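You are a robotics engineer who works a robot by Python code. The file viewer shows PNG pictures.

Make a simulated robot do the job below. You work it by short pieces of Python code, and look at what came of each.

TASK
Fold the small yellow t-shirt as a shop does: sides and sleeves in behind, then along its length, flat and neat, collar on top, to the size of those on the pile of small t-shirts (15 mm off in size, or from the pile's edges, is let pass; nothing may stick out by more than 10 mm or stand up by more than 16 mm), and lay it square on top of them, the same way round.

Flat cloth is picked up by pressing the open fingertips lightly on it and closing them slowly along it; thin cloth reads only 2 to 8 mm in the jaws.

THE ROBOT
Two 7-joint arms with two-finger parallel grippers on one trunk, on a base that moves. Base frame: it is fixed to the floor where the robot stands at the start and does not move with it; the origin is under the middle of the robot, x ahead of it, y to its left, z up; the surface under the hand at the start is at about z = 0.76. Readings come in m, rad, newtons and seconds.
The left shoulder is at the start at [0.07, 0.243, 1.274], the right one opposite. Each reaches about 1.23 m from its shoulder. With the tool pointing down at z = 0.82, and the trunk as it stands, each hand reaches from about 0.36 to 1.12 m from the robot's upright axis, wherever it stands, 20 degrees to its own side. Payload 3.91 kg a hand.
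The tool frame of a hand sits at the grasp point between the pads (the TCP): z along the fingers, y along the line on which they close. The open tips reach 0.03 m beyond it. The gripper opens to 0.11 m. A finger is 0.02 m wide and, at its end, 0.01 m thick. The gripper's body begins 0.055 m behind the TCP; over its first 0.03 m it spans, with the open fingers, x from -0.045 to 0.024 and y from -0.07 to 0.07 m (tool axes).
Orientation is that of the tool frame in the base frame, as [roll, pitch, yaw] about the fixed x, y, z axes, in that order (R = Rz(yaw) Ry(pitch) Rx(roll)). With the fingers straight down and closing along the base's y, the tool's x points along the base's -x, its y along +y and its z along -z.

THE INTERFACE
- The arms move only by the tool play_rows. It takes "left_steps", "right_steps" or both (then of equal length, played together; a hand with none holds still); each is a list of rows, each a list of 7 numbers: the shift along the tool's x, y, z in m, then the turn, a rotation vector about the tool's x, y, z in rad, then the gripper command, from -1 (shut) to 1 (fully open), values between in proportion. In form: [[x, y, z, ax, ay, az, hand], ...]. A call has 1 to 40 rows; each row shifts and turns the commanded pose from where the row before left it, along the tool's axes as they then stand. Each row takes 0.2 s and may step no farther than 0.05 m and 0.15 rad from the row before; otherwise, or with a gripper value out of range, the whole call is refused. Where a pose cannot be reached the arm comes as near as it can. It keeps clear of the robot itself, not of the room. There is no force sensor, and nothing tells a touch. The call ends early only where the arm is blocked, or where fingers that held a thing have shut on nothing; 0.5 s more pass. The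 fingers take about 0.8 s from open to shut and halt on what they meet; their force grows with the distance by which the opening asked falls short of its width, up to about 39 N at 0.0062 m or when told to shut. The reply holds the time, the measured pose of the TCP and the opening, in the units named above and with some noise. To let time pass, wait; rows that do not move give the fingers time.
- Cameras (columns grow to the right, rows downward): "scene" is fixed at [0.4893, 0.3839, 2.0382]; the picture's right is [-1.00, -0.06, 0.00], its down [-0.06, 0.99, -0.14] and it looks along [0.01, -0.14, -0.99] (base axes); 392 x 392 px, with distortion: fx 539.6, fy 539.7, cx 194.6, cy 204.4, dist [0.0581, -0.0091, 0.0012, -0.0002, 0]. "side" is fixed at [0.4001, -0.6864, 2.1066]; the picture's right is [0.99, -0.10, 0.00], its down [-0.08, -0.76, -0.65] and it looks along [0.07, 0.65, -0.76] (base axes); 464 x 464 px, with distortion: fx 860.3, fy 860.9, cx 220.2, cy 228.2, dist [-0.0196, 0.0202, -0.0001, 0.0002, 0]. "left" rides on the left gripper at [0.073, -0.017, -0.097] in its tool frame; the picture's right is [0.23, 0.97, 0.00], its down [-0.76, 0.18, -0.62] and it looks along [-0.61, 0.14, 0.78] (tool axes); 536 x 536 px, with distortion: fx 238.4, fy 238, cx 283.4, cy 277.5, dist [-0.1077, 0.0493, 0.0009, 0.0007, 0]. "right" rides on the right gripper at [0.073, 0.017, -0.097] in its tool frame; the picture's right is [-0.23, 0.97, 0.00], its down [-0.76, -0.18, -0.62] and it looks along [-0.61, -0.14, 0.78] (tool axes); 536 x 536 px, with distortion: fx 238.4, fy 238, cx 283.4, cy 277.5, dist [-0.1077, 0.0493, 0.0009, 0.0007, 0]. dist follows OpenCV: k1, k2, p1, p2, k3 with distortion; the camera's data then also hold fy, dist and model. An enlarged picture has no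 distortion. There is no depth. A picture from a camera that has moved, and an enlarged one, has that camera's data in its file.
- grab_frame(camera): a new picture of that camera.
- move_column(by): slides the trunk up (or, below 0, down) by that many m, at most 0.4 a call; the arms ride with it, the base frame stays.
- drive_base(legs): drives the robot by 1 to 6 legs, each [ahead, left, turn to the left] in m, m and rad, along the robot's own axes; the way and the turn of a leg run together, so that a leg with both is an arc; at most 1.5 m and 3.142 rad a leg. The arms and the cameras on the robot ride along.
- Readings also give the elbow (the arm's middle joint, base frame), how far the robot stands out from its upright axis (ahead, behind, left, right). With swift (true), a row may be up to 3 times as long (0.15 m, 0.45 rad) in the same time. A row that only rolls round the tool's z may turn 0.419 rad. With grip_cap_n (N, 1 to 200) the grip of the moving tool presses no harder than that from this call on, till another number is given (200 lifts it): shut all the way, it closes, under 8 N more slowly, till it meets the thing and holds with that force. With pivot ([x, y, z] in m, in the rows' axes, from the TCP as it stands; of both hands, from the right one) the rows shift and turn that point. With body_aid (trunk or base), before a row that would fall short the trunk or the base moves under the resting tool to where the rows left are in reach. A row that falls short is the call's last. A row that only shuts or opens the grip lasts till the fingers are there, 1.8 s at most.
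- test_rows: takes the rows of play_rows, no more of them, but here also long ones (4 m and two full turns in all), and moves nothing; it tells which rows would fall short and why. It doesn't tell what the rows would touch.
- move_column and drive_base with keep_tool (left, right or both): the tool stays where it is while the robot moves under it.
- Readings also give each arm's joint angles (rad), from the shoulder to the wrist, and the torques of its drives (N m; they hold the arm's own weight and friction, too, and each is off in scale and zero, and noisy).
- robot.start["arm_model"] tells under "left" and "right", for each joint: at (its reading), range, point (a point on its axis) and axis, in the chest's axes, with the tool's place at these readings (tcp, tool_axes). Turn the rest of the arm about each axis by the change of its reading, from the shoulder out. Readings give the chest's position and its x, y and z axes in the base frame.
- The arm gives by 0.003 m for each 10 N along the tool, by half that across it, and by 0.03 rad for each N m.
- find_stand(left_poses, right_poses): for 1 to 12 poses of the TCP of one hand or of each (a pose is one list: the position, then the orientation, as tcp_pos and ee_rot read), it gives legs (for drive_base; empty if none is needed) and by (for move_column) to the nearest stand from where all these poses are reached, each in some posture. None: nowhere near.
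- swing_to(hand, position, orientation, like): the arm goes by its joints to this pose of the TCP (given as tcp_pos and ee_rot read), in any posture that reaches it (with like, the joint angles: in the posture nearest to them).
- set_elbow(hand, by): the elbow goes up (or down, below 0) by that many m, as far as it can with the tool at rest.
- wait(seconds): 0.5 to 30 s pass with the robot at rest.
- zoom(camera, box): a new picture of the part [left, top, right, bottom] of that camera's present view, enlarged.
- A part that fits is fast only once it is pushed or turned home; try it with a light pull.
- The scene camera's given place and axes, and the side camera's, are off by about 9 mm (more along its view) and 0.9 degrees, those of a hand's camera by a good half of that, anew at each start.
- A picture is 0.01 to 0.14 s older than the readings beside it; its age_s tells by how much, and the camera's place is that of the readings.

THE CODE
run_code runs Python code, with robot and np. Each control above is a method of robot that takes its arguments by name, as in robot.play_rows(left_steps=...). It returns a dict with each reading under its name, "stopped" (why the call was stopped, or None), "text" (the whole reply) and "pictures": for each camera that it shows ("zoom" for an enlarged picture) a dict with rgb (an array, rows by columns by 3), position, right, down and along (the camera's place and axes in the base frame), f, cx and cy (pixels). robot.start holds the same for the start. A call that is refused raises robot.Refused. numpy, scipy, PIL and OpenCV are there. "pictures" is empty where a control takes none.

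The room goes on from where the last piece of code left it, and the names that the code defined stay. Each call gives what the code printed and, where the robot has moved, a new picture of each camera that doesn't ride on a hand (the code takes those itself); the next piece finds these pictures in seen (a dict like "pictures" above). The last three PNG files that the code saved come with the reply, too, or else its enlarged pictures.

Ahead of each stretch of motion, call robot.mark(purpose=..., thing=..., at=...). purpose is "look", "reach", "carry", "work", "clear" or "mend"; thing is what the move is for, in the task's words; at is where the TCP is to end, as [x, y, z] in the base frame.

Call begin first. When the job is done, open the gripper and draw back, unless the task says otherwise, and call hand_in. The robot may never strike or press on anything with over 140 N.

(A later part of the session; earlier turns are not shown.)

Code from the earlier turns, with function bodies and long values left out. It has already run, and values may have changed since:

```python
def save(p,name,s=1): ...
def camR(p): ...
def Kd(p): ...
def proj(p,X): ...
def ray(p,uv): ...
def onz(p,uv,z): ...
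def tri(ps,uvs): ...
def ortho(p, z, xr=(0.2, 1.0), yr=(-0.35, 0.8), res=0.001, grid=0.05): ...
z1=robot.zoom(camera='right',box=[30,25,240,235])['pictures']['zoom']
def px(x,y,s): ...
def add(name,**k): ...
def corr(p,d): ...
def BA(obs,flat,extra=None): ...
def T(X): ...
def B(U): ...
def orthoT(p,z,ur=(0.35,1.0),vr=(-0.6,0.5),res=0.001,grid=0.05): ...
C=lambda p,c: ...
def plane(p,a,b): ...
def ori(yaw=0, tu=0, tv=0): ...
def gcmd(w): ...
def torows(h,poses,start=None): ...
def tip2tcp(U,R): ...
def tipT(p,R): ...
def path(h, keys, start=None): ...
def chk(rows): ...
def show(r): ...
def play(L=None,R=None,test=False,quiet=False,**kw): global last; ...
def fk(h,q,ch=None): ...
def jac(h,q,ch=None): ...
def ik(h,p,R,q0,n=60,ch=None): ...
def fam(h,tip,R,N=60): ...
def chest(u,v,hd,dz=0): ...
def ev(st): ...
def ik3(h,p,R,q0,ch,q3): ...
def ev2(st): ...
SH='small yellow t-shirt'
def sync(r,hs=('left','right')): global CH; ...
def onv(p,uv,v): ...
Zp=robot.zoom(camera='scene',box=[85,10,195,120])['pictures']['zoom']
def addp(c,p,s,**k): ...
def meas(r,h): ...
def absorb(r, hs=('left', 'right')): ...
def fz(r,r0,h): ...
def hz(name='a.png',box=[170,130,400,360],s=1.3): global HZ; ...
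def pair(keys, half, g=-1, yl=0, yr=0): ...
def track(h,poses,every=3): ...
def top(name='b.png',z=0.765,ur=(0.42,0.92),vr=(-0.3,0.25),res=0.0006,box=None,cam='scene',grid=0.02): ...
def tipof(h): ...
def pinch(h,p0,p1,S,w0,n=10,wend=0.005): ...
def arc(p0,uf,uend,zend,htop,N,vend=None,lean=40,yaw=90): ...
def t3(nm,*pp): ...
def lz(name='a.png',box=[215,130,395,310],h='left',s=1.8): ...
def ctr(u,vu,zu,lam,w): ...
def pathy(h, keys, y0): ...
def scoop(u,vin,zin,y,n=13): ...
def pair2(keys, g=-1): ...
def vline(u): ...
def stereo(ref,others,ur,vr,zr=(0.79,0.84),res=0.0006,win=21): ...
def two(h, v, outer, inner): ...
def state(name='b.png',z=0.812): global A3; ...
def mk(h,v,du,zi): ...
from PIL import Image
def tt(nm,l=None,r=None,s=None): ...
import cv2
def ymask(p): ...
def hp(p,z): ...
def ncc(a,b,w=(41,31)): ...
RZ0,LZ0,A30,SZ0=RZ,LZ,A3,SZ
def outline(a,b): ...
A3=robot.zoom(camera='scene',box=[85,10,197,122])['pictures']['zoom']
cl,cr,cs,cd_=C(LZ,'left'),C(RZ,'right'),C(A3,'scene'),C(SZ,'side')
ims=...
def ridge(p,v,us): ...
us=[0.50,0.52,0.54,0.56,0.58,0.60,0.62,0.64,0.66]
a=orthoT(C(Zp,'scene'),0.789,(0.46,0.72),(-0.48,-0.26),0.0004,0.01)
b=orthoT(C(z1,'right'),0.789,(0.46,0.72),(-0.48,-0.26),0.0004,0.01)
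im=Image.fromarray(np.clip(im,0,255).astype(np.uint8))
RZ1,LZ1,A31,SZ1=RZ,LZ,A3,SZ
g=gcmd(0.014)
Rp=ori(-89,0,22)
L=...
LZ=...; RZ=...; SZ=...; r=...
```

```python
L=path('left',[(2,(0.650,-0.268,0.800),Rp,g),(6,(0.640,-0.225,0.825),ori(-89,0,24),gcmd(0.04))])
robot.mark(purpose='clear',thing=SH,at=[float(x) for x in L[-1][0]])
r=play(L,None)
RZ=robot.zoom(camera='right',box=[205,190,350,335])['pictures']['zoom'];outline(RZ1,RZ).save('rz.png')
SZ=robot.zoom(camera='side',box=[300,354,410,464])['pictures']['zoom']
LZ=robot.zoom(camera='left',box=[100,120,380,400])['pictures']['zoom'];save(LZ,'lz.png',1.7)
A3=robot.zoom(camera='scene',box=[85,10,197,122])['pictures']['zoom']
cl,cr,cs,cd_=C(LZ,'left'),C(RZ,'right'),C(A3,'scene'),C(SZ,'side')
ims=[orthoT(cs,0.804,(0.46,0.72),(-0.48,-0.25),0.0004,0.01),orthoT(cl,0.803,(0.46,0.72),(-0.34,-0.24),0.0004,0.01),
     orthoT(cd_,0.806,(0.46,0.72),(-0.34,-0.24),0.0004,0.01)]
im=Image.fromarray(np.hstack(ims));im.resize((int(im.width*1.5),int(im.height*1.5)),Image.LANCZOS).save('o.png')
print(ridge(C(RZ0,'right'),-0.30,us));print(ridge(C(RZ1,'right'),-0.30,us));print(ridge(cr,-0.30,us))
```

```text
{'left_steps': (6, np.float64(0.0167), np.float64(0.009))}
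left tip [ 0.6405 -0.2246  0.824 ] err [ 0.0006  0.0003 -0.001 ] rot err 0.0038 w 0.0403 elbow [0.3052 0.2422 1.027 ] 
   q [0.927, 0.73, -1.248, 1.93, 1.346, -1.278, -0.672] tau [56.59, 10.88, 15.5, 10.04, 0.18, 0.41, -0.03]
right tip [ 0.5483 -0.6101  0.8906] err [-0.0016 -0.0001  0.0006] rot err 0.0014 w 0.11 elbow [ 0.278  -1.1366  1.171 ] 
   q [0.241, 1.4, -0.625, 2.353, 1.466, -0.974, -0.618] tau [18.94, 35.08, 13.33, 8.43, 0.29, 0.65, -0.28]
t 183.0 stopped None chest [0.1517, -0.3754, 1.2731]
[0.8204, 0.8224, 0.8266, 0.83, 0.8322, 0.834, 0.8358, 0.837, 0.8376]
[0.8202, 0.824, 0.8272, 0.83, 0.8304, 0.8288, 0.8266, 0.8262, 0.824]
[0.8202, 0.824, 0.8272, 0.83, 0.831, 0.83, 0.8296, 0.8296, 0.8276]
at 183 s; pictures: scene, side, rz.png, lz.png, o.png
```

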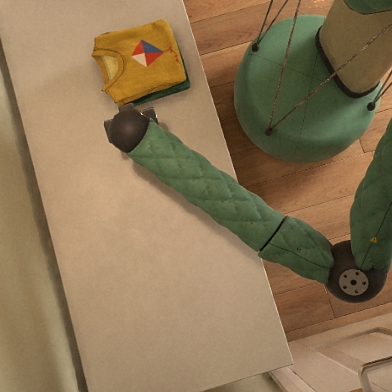

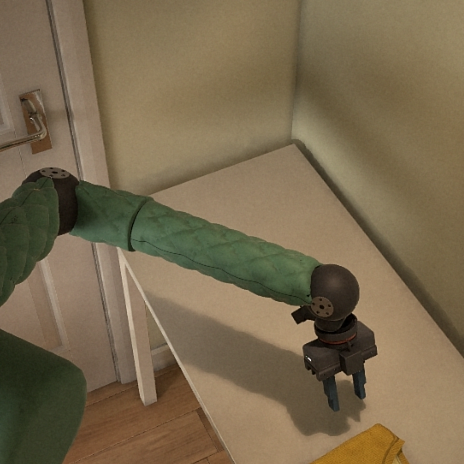

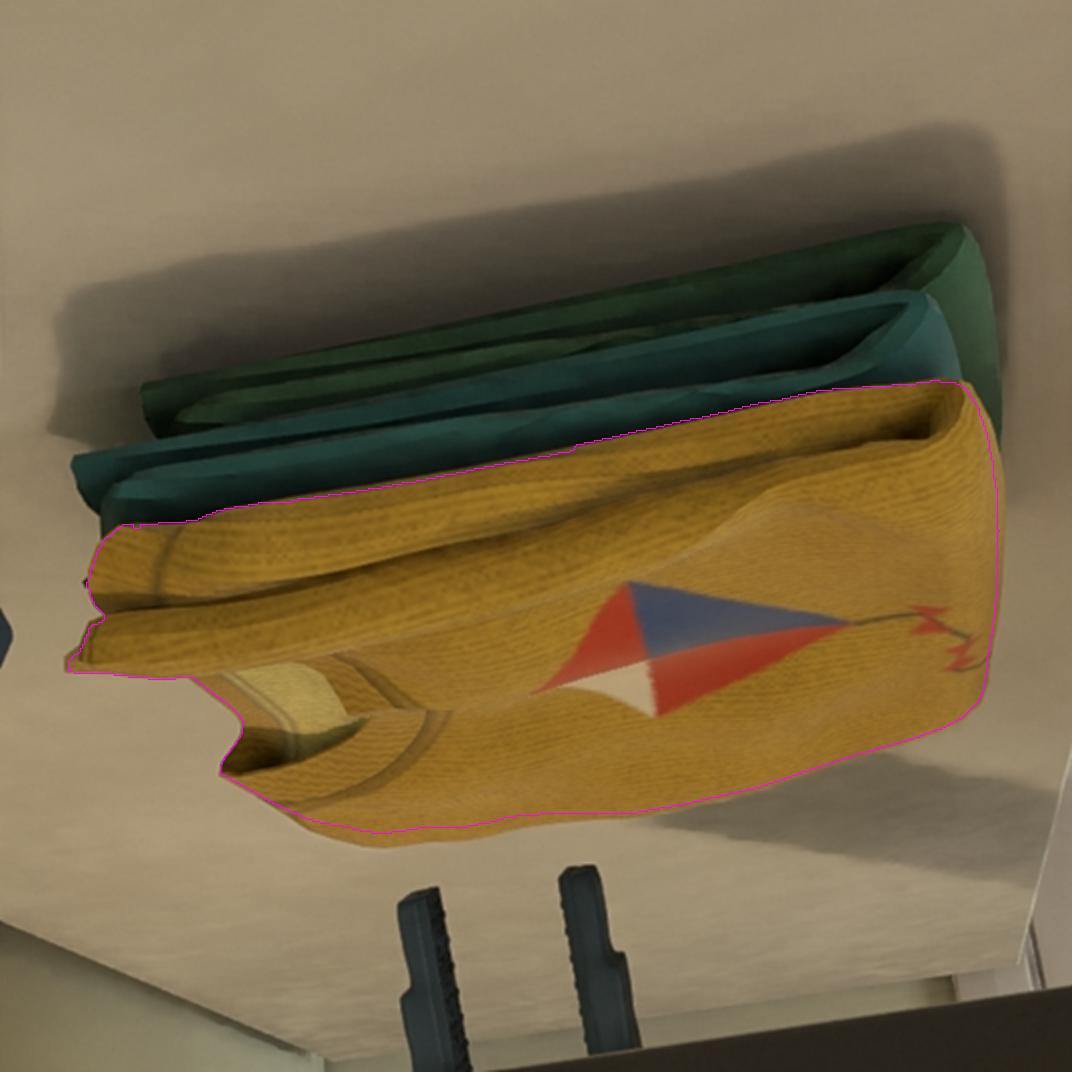

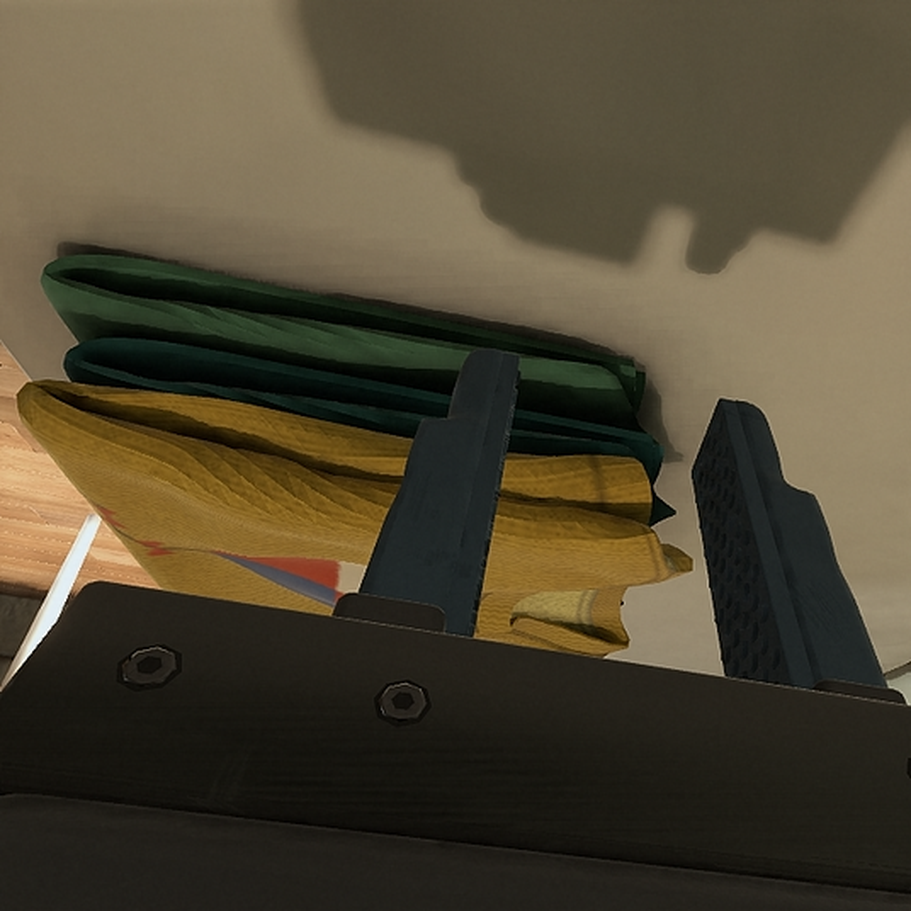

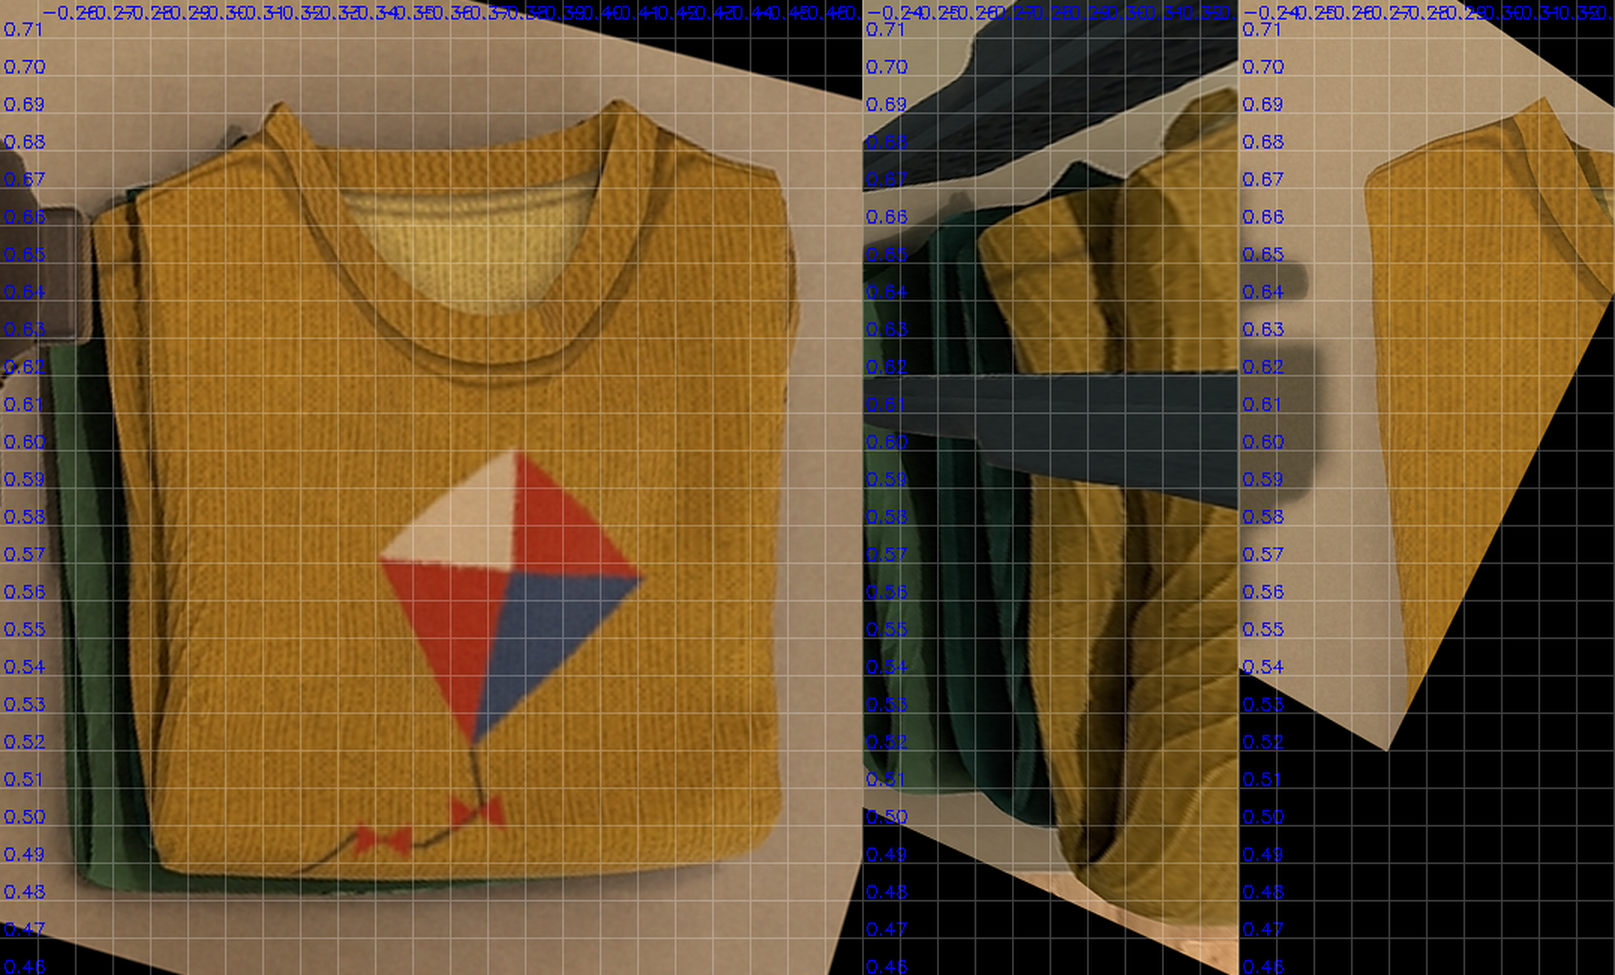

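```python
L=path('left',[(7,(0.58,-0.135,0.90),ori(-89,0,27),1.0)])
r=play(L,None,test=True)
if not any('fall short' in k for k in r):
    robot.mark(purpose='clear',thing=SH,at=[float(x) for x in L[-1][0]])
    r=play(L,None)
    im=state(z=0.808);Image.fromarray(im).resize((900,1012),Image.LANCZOS).save('st.png')
    RZ=robot.zoom(camera='right',box=[205,190,350,335])['pictures']['zoom']
    LZ=robot.zoom(camera='left',box=[190,200,345,355])['pictures']['zoom']
    Image.fromarray(np.hstack([LZ['rgb'][::-1,::-1],RZ['rgb'][::-1,::-1]])).resize((1608,804),Image.LANCZOS).save('h.png')
    print(ridge(C(RZ,'right'),-0.30,us))
```

```text
{'left_steps': (7, np.float64(0.0189), np.float64(0.007))}
every row is in reach
{'left_steps': (7, np.float64(0.0189), np.float64(0.007))}
left tip [ 0.5808 -0.1352  0.8993] err [ 0.0009 -0.0001 -0.0007] rot err 0.0025 w 0.11 elbow [0.2187 0.3173 1.084 ] 
   q [0.93, 0.963, -1.161, 2.094, 1.517, -1.272, -0.74] tau [48.24, 17.86, 15.22, 8.43, 0.14, 0.48, -0.07]
right tip [ 0.5483 -0.6101  0.8904] err [-0.0016 -0.0001  0.0004] rot err 0.0033 w 0.11 elbow [ 0.2777 -1.1376  1.17  ] 
   q [0.241, 1.4, -0.625, 2.351, 1.47, -0.974, -0.62] tau [17.91, 33.56, 13.11, 8.21, 0.35, 0.6, -0.18]
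t 184.9 stopped None chest [0.1507, -0.375, 1.2728]
[0.8202, 0.8244, 0.8272, 0.8304, 0.8314, 0.8304, 0.8294, 0.8294, 0.828]
at 185 s; pictures: scene, side, st.png, h.png
```

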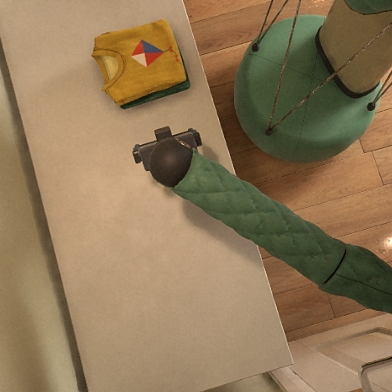

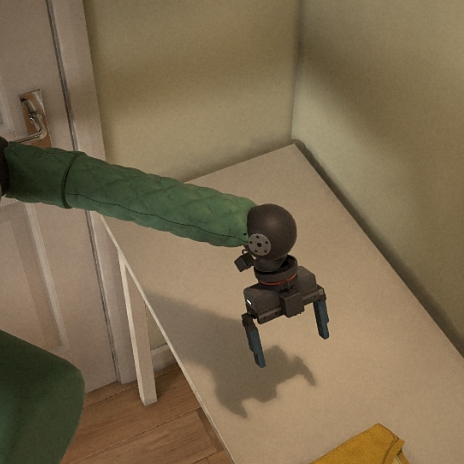

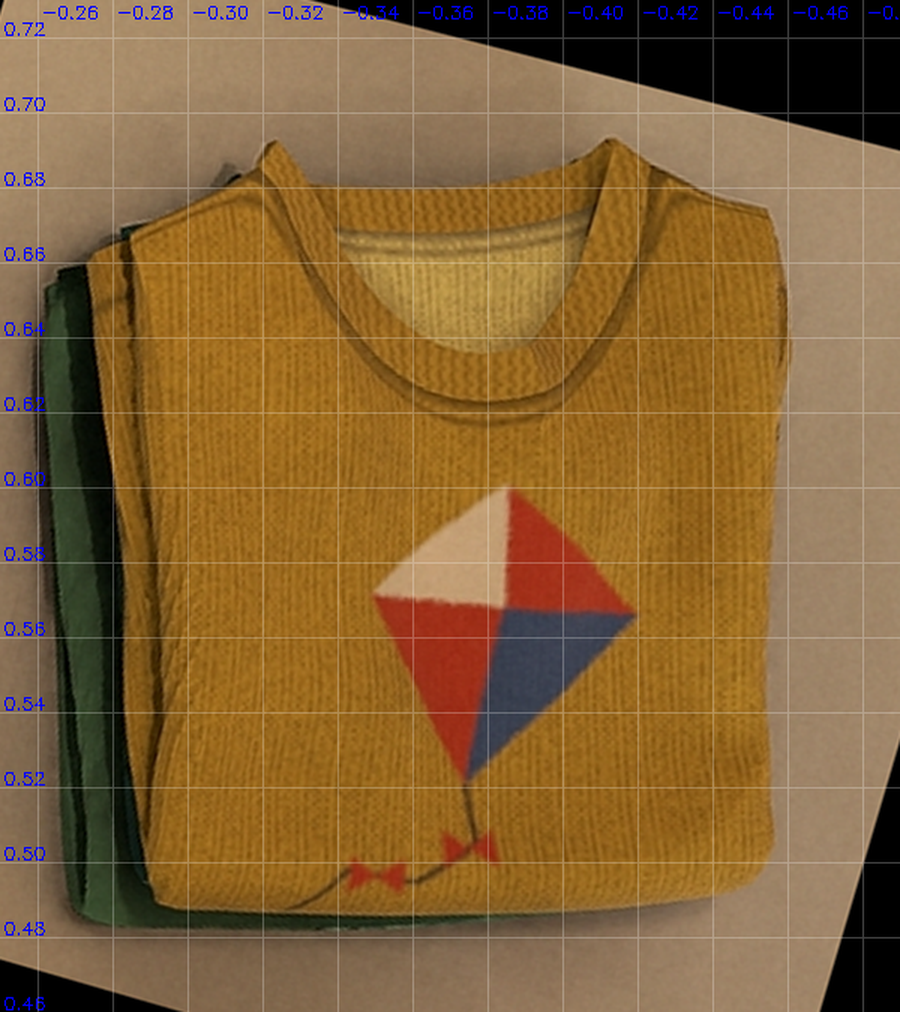

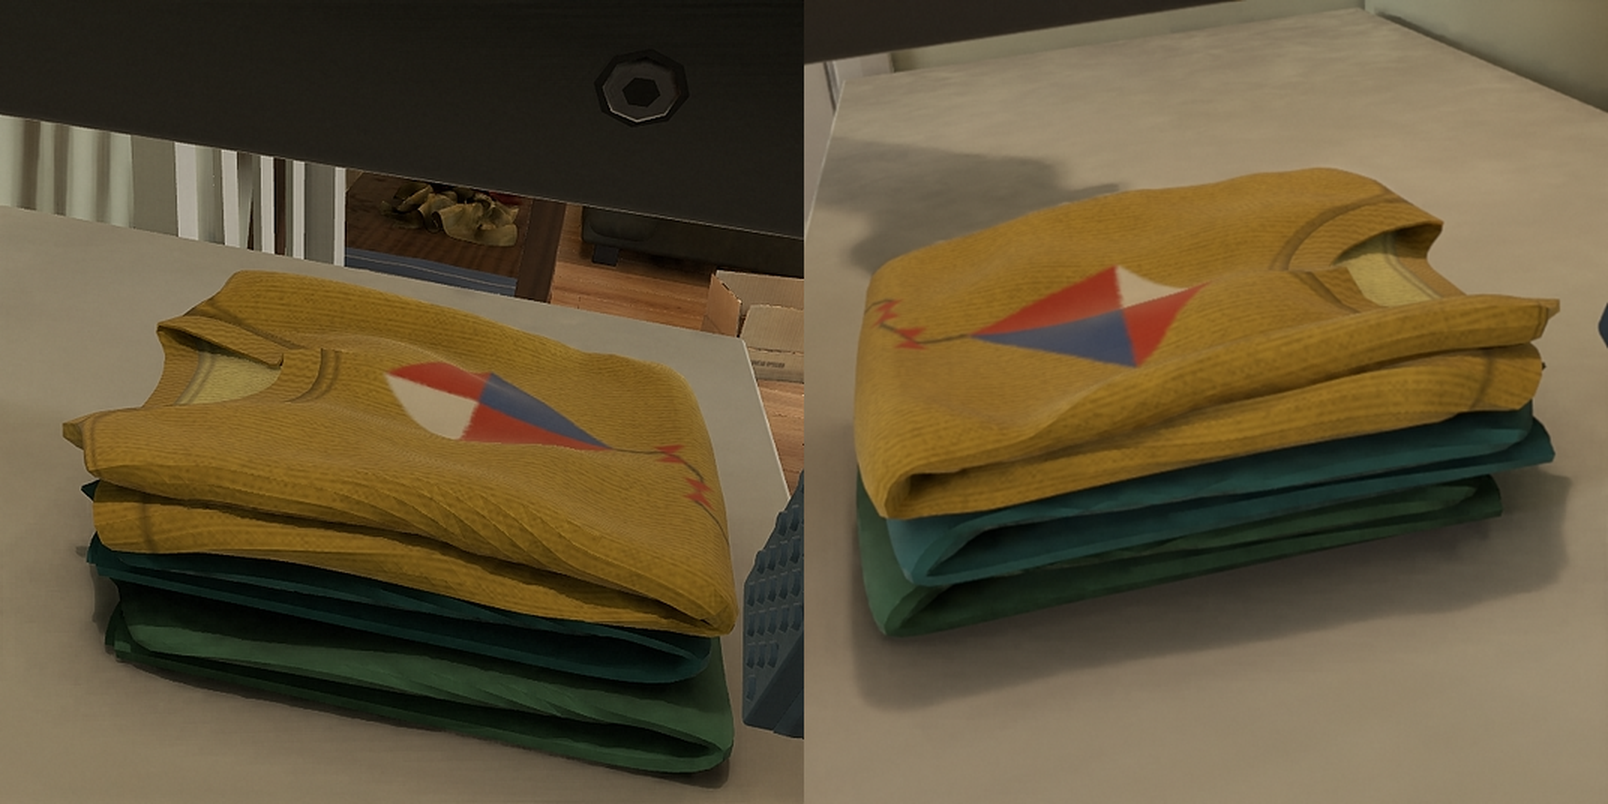

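Request:
hand_in()

```text
Handed in.
```

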